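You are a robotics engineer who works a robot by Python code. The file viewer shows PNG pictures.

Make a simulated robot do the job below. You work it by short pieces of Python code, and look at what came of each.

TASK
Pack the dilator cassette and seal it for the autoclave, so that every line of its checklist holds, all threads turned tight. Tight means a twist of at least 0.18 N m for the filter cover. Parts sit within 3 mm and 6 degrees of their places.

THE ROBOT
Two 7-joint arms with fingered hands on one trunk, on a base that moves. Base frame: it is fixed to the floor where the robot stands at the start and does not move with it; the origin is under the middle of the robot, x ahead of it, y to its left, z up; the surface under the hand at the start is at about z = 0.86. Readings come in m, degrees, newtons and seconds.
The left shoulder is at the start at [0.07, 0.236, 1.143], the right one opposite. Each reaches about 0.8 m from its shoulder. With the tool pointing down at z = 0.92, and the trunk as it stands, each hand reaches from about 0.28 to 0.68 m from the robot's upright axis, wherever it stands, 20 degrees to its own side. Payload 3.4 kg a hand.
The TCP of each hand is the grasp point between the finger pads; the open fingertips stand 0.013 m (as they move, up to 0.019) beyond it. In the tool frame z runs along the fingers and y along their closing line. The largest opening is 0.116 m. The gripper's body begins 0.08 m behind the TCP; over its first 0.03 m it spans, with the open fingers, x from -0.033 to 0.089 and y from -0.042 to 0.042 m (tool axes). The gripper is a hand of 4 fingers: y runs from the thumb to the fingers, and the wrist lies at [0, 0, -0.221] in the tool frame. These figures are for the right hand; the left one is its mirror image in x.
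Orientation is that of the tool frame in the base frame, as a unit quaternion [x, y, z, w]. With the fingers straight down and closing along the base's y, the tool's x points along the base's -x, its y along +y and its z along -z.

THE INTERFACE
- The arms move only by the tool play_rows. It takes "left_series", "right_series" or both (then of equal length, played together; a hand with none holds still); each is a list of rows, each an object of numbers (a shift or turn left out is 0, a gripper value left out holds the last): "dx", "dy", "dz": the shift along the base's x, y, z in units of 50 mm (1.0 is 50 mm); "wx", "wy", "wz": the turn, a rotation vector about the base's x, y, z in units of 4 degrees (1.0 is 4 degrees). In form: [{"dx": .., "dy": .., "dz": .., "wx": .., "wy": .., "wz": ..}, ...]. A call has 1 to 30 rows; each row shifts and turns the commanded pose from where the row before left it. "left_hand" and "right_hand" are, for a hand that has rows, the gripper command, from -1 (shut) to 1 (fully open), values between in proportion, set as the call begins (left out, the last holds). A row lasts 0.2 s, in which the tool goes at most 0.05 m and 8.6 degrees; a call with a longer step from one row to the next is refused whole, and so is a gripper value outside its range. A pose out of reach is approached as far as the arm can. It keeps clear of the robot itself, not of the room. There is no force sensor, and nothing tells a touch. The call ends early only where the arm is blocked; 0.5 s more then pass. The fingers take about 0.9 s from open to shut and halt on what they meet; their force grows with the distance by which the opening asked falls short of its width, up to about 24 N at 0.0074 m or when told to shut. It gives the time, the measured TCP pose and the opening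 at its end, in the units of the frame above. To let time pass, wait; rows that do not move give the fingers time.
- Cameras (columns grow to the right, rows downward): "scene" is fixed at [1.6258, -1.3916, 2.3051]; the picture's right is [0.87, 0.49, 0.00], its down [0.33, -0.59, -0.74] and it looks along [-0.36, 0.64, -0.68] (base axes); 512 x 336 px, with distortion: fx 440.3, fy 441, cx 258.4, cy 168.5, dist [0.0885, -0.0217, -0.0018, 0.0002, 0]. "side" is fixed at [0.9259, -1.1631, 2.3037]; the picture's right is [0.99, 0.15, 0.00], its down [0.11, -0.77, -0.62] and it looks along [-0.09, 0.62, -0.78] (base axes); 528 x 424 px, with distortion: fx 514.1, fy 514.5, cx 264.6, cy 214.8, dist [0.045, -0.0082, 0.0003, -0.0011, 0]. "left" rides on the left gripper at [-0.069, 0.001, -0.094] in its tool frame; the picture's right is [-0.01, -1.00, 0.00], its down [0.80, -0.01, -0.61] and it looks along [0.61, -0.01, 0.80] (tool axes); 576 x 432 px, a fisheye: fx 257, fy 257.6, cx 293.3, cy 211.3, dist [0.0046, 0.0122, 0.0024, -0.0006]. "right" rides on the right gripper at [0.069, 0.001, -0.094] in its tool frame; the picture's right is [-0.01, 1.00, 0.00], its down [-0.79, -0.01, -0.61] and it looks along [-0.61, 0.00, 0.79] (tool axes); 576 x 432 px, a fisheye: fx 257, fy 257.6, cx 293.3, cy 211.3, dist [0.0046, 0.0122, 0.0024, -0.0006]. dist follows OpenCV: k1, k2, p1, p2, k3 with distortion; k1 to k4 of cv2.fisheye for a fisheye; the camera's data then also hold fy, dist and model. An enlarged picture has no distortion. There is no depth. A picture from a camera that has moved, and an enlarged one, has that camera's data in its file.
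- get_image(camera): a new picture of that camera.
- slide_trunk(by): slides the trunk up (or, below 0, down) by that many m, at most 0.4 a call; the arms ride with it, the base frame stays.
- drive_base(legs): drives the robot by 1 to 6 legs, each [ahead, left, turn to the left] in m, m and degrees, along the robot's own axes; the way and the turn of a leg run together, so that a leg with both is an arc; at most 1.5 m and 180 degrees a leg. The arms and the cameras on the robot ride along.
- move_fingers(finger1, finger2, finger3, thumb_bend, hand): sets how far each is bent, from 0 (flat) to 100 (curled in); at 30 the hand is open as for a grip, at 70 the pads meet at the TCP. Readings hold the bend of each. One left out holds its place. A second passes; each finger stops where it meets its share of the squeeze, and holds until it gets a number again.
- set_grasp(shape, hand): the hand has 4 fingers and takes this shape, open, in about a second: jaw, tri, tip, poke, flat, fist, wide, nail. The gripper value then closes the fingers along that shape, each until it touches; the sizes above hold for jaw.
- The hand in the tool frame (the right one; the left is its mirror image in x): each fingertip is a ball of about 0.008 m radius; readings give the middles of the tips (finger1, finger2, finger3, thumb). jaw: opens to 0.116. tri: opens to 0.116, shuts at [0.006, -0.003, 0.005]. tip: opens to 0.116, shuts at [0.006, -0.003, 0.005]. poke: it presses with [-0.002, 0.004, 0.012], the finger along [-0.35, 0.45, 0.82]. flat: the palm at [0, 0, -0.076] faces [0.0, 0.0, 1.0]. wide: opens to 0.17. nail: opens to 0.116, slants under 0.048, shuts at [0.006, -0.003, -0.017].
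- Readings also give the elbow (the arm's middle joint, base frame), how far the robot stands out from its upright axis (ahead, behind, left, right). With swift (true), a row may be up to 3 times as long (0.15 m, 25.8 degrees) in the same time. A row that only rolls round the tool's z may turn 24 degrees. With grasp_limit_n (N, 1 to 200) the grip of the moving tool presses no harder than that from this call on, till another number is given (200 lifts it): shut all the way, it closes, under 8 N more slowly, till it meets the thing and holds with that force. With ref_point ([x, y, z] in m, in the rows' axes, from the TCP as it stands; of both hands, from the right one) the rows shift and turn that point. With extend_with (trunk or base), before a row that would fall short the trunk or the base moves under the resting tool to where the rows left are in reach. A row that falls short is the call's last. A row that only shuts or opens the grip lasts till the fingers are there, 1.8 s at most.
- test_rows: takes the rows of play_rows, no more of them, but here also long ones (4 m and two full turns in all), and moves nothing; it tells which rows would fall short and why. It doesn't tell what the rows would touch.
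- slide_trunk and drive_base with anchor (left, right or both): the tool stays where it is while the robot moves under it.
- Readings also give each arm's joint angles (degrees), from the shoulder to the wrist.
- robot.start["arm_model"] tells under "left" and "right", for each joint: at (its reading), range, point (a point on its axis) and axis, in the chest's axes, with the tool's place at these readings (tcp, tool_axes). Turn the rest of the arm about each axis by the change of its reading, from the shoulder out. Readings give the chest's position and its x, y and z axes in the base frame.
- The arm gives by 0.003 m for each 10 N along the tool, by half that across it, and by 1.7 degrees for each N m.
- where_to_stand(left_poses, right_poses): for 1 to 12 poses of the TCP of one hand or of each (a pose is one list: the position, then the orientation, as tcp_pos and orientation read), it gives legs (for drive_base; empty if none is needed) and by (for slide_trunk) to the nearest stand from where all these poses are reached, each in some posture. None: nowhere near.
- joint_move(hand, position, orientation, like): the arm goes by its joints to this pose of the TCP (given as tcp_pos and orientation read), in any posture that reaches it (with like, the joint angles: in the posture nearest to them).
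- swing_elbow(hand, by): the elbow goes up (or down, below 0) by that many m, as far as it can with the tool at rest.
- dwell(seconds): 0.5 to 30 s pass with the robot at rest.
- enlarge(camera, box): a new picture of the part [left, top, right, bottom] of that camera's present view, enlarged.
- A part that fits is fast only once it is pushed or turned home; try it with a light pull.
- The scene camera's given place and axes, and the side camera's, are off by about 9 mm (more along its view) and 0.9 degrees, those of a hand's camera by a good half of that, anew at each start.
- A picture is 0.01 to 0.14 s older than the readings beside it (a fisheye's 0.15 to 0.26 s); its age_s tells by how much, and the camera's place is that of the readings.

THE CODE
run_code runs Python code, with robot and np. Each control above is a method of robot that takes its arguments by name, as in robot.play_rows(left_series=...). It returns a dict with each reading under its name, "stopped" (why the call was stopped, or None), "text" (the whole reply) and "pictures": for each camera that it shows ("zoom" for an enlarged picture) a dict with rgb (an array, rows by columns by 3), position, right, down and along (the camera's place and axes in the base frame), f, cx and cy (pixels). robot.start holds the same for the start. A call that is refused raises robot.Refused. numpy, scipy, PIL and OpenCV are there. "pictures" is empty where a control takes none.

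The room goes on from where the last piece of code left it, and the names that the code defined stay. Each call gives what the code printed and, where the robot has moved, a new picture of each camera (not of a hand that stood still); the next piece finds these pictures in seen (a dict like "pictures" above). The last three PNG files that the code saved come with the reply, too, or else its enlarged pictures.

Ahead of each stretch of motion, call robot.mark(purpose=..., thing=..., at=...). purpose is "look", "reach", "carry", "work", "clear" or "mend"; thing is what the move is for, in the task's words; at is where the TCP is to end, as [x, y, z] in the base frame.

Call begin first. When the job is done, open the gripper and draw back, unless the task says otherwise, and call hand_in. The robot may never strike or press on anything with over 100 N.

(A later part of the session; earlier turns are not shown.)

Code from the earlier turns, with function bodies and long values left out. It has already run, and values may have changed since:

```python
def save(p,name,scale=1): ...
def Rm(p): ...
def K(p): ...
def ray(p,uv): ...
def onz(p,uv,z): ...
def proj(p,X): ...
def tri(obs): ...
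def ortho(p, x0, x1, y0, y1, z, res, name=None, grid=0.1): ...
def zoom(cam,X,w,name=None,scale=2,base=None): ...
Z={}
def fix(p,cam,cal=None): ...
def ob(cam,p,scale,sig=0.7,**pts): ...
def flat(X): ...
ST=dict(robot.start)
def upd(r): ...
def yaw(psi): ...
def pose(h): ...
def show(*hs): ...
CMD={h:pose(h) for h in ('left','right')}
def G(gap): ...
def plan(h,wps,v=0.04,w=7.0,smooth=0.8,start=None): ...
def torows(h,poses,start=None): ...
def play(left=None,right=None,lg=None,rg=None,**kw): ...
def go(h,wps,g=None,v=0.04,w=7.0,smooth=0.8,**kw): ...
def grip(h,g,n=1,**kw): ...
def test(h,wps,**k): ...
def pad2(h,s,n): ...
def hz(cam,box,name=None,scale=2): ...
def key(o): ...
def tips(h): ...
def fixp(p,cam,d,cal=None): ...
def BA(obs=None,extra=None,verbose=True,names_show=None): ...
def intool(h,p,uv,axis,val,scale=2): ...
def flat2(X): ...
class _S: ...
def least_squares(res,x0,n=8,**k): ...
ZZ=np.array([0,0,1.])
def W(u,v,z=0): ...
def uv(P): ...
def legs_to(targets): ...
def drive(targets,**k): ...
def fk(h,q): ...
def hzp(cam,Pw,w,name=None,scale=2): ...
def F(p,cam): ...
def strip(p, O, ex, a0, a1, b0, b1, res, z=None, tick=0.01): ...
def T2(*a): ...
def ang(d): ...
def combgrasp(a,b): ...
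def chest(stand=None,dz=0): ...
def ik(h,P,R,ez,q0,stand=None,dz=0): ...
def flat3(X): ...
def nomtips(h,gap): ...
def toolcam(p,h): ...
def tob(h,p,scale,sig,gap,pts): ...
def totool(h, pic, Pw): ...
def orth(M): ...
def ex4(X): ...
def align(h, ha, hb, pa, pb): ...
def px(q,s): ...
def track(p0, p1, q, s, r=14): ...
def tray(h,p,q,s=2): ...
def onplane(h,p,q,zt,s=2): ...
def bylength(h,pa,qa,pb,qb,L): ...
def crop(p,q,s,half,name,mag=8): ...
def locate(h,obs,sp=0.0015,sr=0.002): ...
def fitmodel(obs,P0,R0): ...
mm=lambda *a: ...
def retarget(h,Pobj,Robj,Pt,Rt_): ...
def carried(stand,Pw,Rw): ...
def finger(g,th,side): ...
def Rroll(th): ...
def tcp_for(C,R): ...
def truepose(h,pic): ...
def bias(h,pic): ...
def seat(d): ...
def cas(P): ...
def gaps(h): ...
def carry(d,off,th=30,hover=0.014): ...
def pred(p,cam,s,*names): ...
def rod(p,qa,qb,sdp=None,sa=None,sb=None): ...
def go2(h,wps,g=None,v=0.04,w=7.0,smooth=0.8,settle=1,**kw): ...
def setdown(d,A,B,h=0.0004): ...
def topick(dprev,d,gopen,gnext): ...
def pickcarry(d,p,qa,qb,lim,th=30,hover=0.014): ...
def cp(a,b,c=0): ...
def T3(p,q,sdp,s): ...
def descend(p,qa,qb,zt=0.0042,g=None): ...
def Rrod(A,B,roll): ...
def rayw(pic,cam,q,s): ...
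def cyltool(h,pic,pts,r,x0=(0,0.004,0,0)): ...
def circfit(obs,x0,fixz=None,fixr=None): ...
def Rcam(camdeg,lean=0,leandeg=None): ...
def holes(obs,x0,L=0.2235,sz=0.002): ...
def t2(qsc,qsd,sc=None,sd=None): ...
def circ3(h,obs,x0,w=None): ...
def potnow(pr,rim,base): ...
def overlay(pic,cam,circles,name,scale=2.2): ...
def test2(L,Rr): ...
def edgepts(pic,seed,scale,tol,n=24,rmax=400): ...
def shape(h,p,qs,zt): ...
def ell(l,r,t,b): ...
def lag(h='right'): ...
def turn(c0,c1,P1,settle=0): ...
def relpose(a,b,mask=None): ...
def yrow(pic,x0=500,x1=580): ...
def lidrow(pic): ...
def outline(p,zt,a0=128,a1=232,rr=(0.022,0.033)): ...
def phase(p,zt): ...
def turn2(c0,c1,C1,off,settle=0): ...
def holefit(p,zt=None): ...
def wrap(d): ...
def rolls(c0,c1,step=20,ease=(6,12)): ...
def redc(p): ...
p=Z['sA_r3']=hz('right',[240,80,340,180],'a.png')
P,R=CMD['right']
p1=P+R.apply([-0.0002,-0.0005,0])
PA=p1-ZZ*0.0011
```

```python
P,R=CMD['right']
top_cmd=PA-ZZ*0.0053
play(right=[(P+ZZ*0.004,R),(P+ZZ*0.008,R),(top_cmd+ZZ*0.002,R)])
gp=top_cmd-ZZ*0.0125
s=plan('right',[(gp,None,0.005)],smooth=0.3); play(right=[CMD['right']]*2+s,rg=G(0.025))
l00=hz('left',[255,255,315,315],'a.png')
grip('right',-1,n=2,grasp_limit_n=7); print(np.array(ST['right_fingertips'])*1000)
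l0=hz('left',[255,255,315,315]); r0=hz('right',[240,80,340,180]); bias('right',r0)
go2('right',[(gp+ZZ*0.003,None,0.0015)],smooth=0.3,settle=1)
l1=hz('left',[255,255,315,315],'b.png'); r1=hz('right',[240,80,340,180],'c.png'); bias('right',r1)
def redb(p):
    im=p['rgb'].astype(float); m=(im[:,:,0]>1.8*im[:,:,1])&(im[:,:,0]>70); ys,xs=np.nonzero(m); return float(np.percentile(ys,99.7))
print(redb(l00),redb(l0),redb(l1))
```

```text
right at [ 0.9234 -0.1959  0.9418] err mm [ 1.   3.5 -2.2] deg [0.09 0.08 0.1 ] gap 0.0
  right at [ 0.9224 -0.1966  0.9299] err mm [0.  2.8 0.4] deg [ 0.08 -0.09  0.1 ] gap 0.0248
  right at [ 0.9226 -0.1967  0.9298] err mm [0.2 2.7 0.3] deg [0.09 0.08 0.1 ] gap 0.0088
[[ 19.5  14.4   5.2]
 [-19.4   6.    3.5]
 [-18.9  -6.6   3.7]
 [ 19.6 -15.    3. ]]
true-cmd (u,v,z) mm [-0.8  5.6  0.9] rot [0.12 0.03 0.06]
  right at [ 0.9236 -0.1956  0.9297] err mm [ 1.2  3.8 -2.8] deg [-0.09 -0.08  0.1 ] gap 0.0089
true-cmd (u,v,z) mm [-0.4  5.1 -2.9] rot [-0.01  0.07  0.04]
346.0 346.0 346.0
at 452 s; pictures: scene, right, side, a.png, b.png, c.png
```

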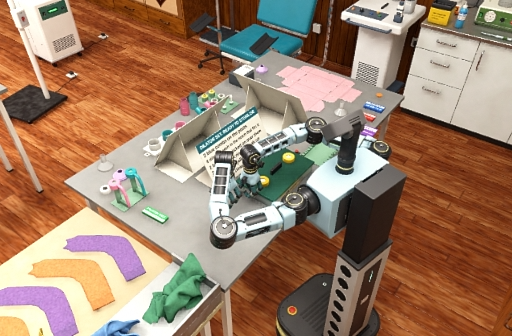

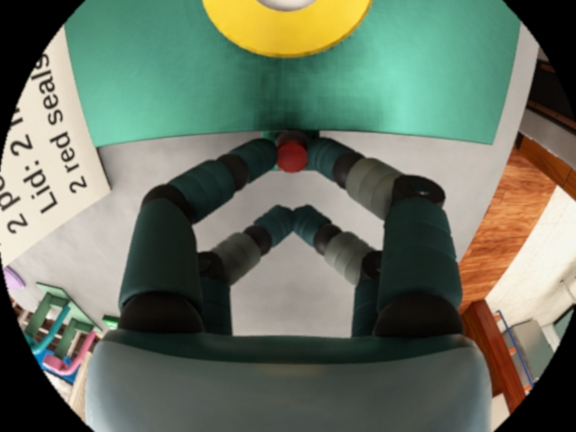

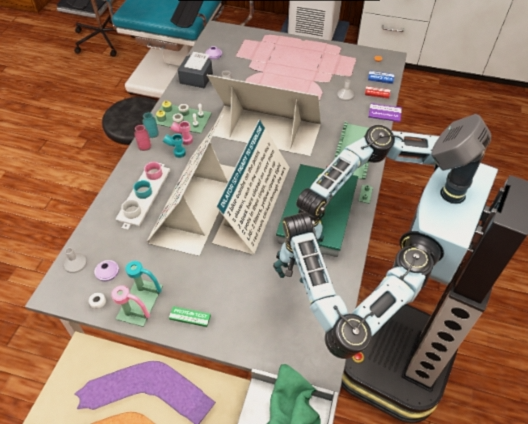

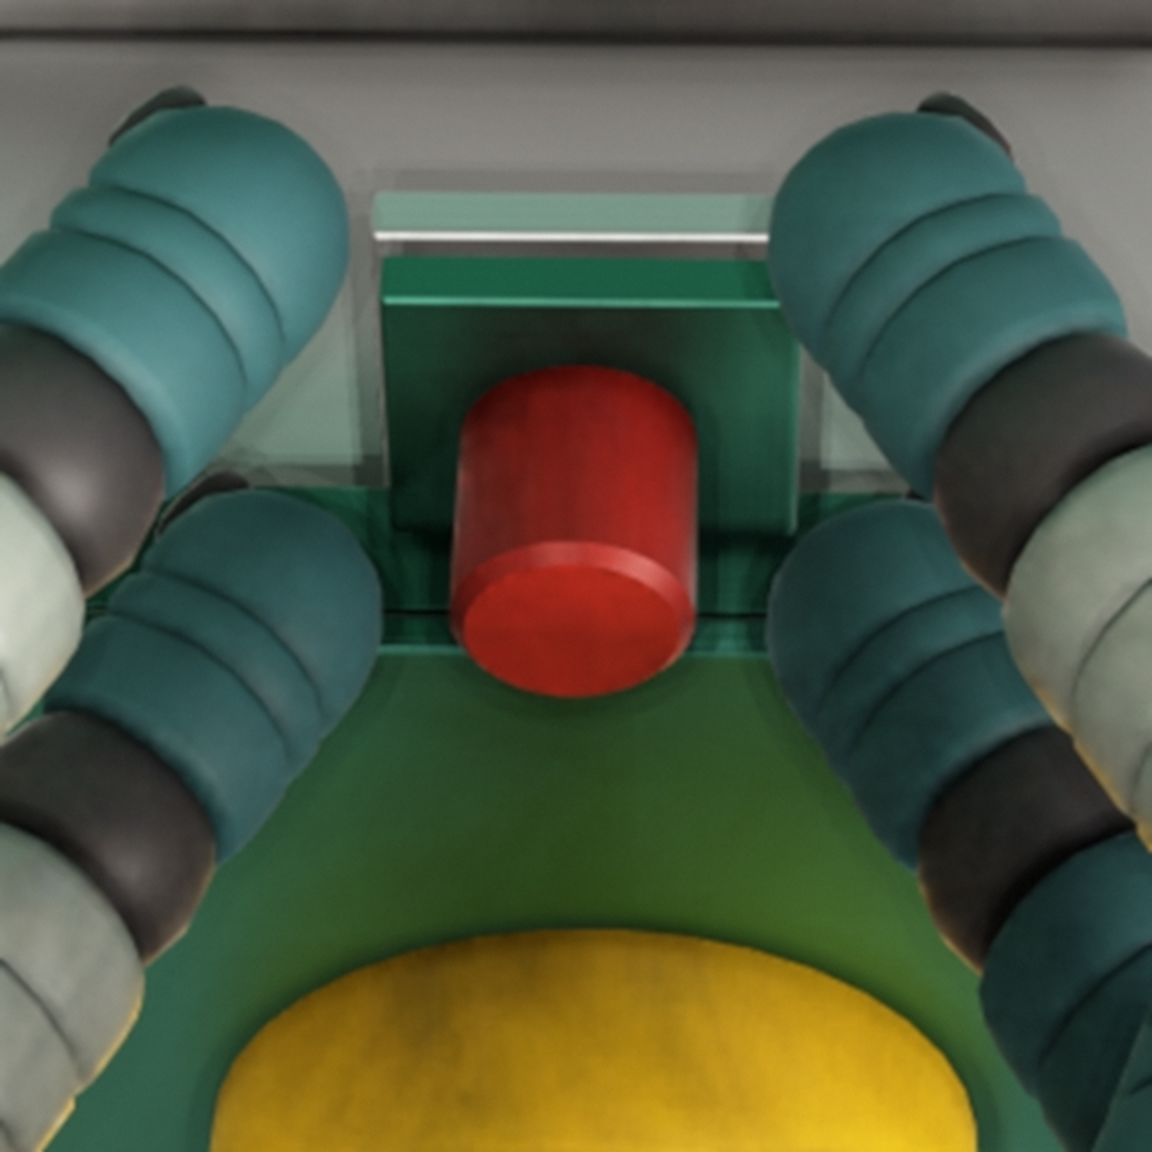

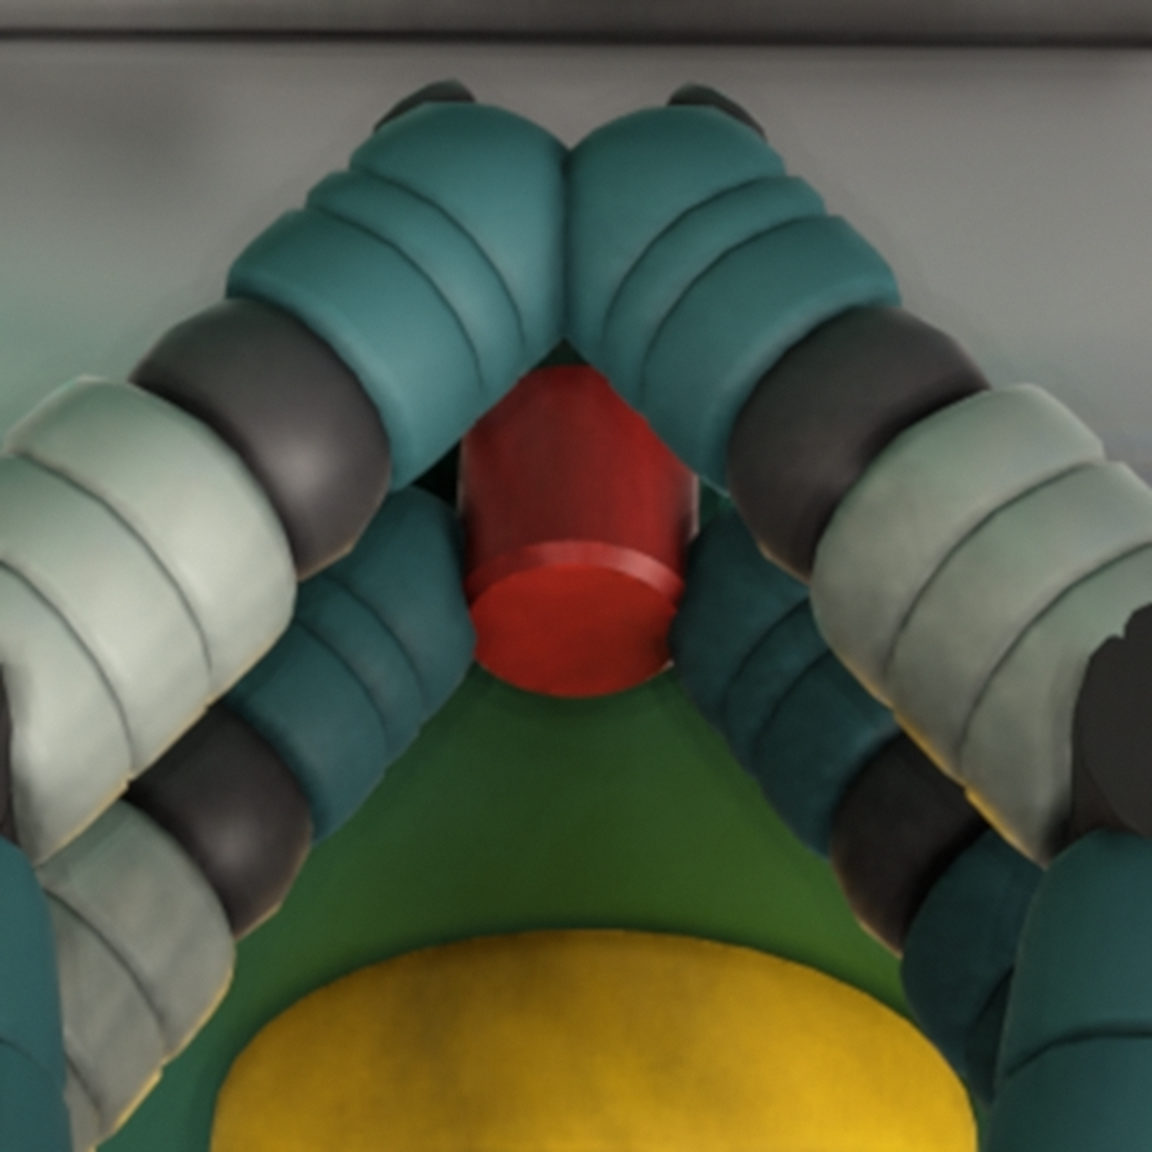

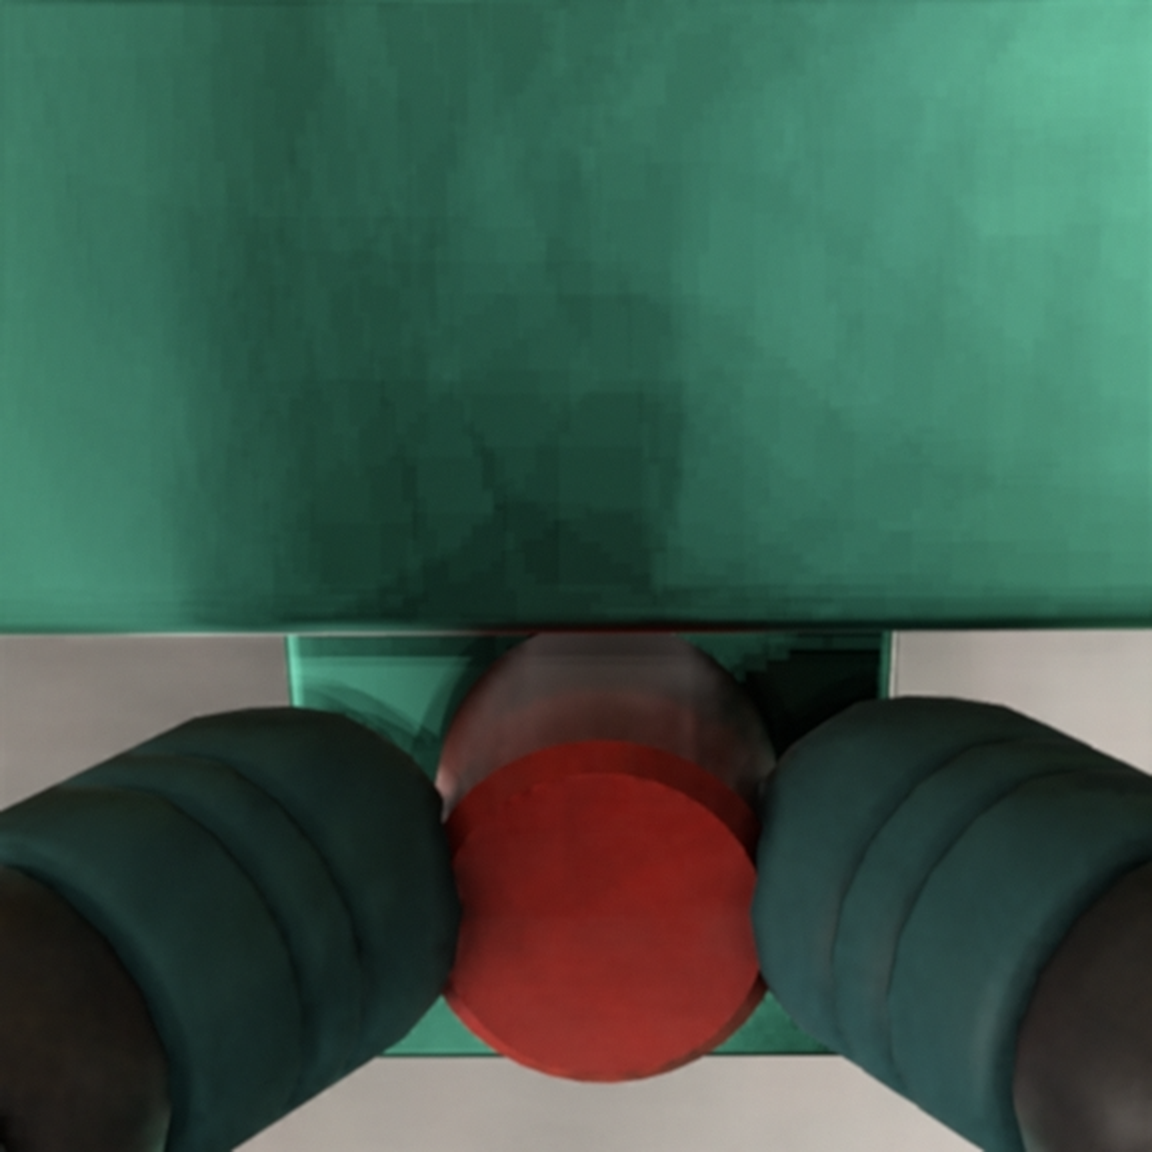

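```python
P,R=CMD['right']
end=W(1.07,0.20,1.05)
robot.mark(purpose='clear',thing='red seal',at=list(end))
play(right=[(P-ZZ*0.002,R),(P-ZZ*0.002,R)],rg=G(0.03))
wps=[(P+ZZ*0.045,None,0.015),(W(1.0,0.03,1.02),Rcam(110)),(end,Rcam(140))]
test('right',wps)
go2('right',wps,g=G(0.06),settle=2,grasp_limit_n=200); show()
a=hzp('scene',W(0.96,0.13,0.92),110,'a.png',2.2)
b=hzp('side',W(0.96,0.13,0.92),150,'b.png',2.2)
c=hz('left',[225,235,345,365],'c.png')
```

```text
right at [ 0.9237 -0.1954  0.9302] err mm [ 1.3  4.  -0.3] deg [0.09 0.08 0.1 ] gap 0.031
every row is in reach
right fingertips at the last pose, as now bent (base frame): [[1.092, 0.085, 1.044], [1.116, 0.056, 1.045], [1.084, 0.027, 1.045], [1.058, 0.054, 1.045]]
  right at [1.0885 0.0549 1.0483] err mm [ 1.3  2.  -1.7] deg [-0.1   0.05 -0.1 ] gap 0.0597
left [ 0.8966 -0.343   1.0002] ypr [-97.79  -0.15   0.17] gap 0.0447 q [87.7, 80.7, -71.4, 123.3, -81.2, 103.9, 56.3] elbow [1.0552, -0.5966, 1.1473]
right [1.0885 0.0549 1.0483] ypr [-47.9   -0.05  -0.1 ] gap 0.0597 q [107.5, 46.0, -81.1, 126.0, -67.4, 99.5, 20.3] elbow [1.2526, 0.3098, 1.2076]
base [1.3615, -0.1753, 159.6] chest [1.3568, -0.1744, 1.139] t 456.4
at 456 s; pictures: scene, right, side, a.png, b.png, c.png
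```

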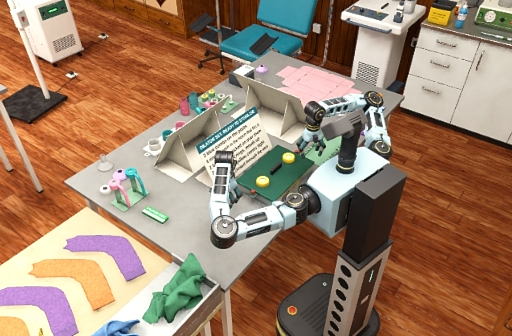

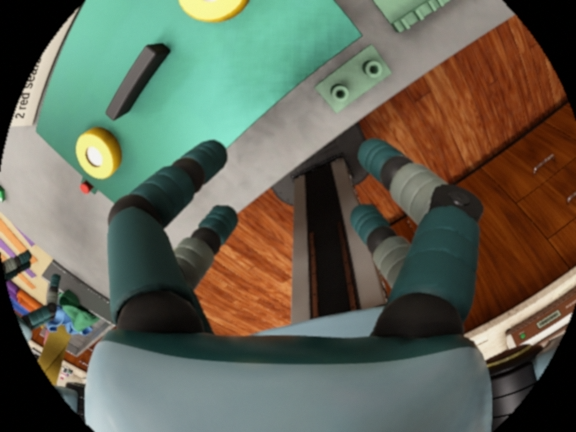

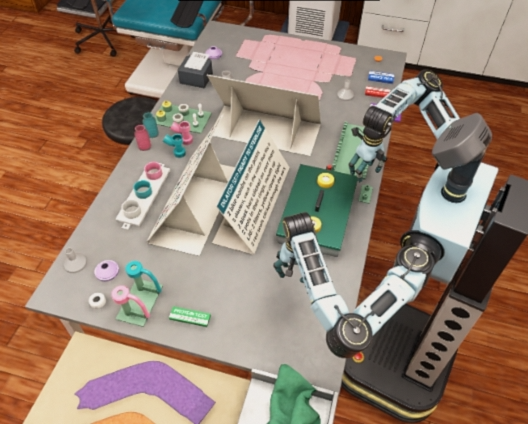

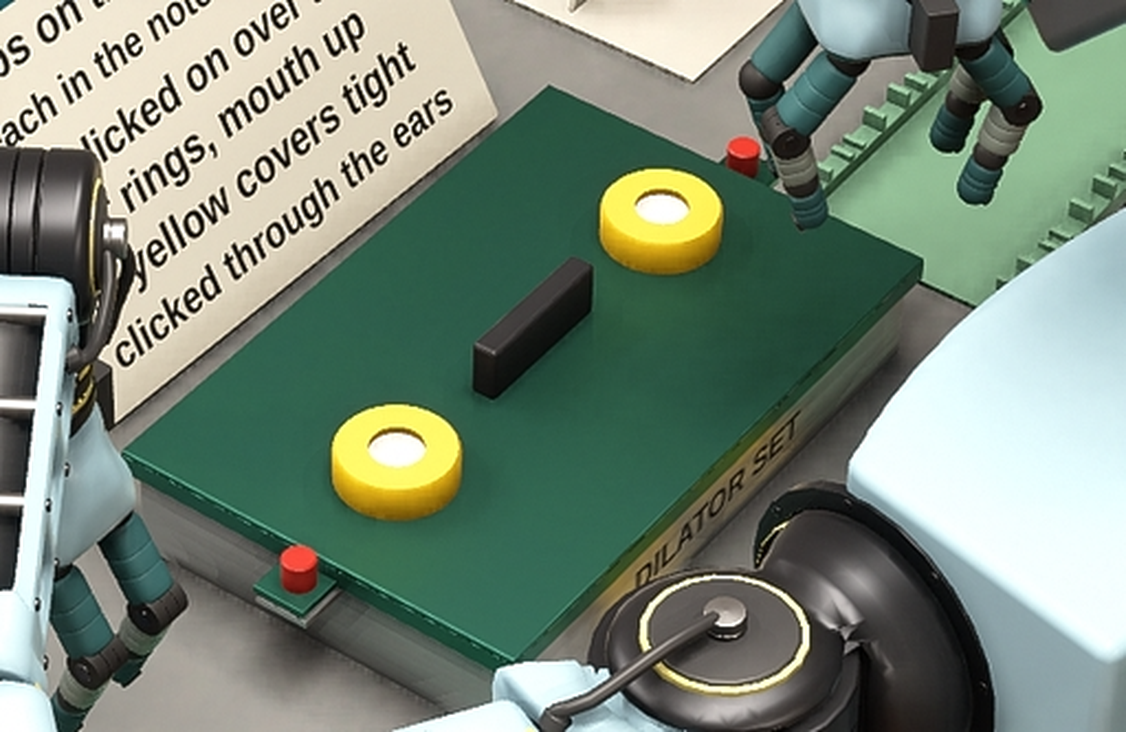

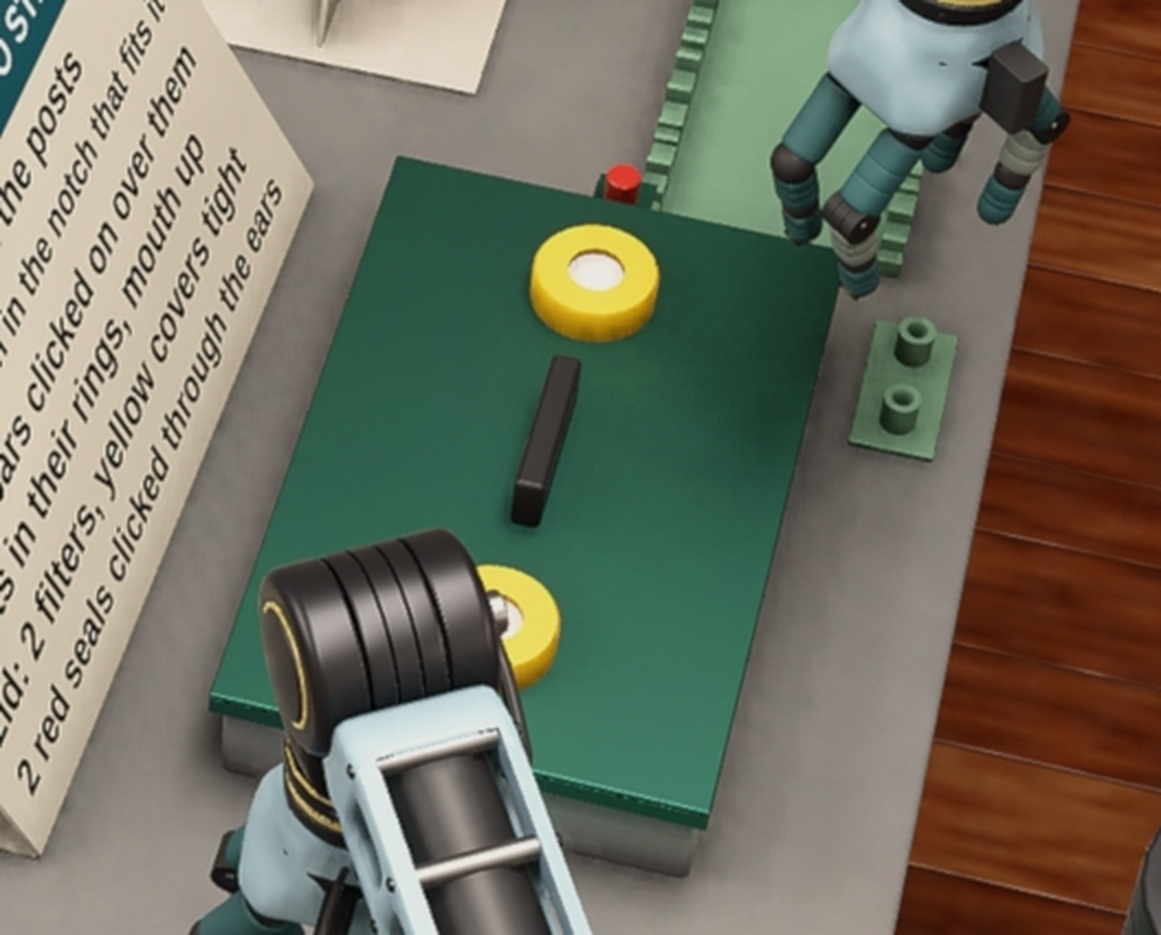

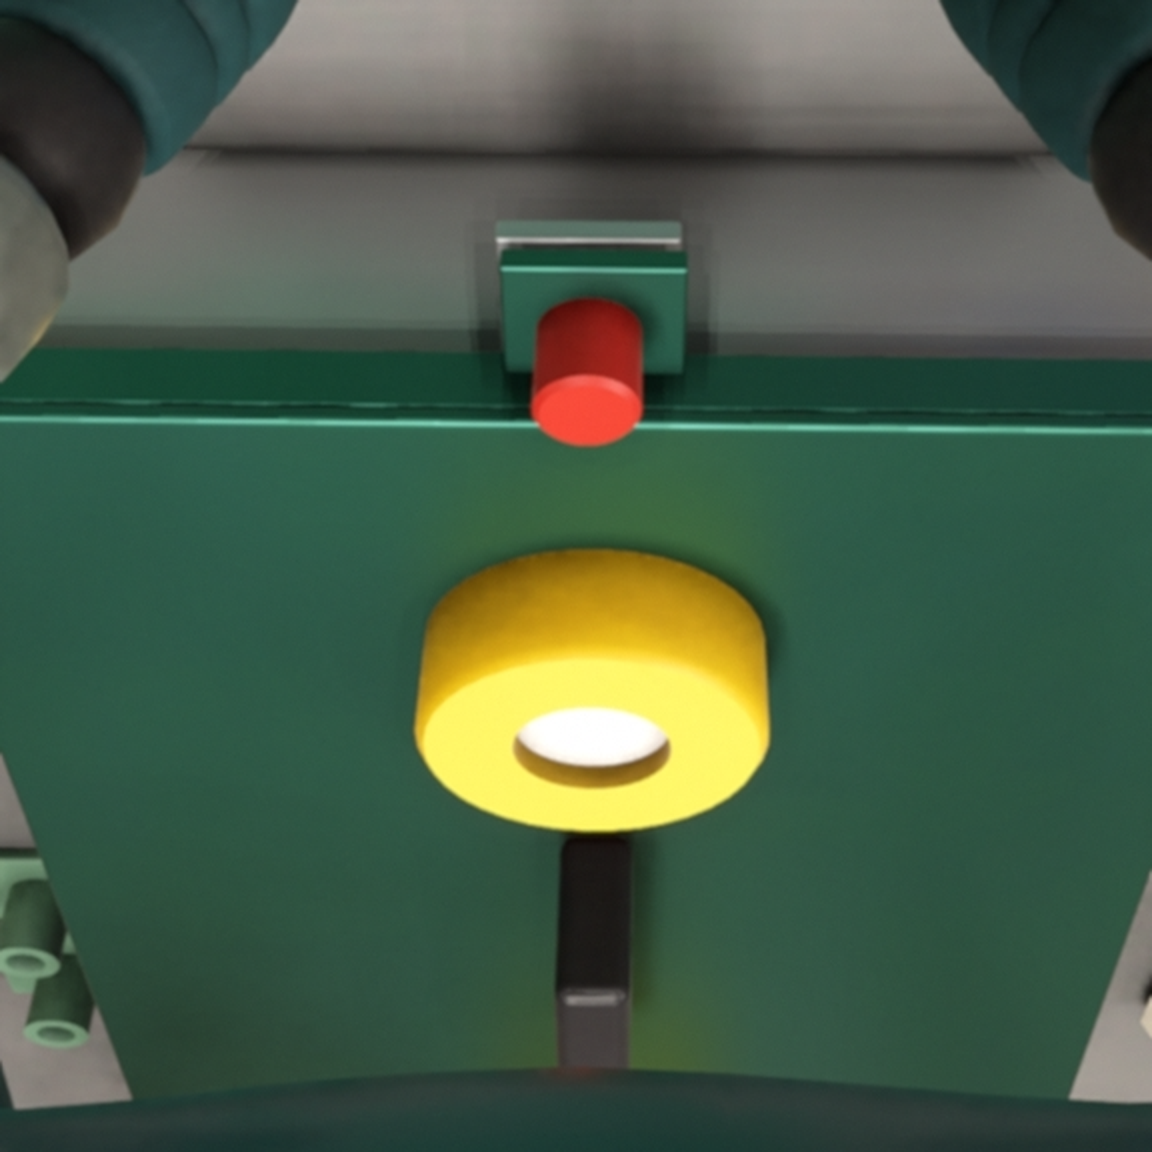

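Request:
hand_in()

```text
Handed in.
```

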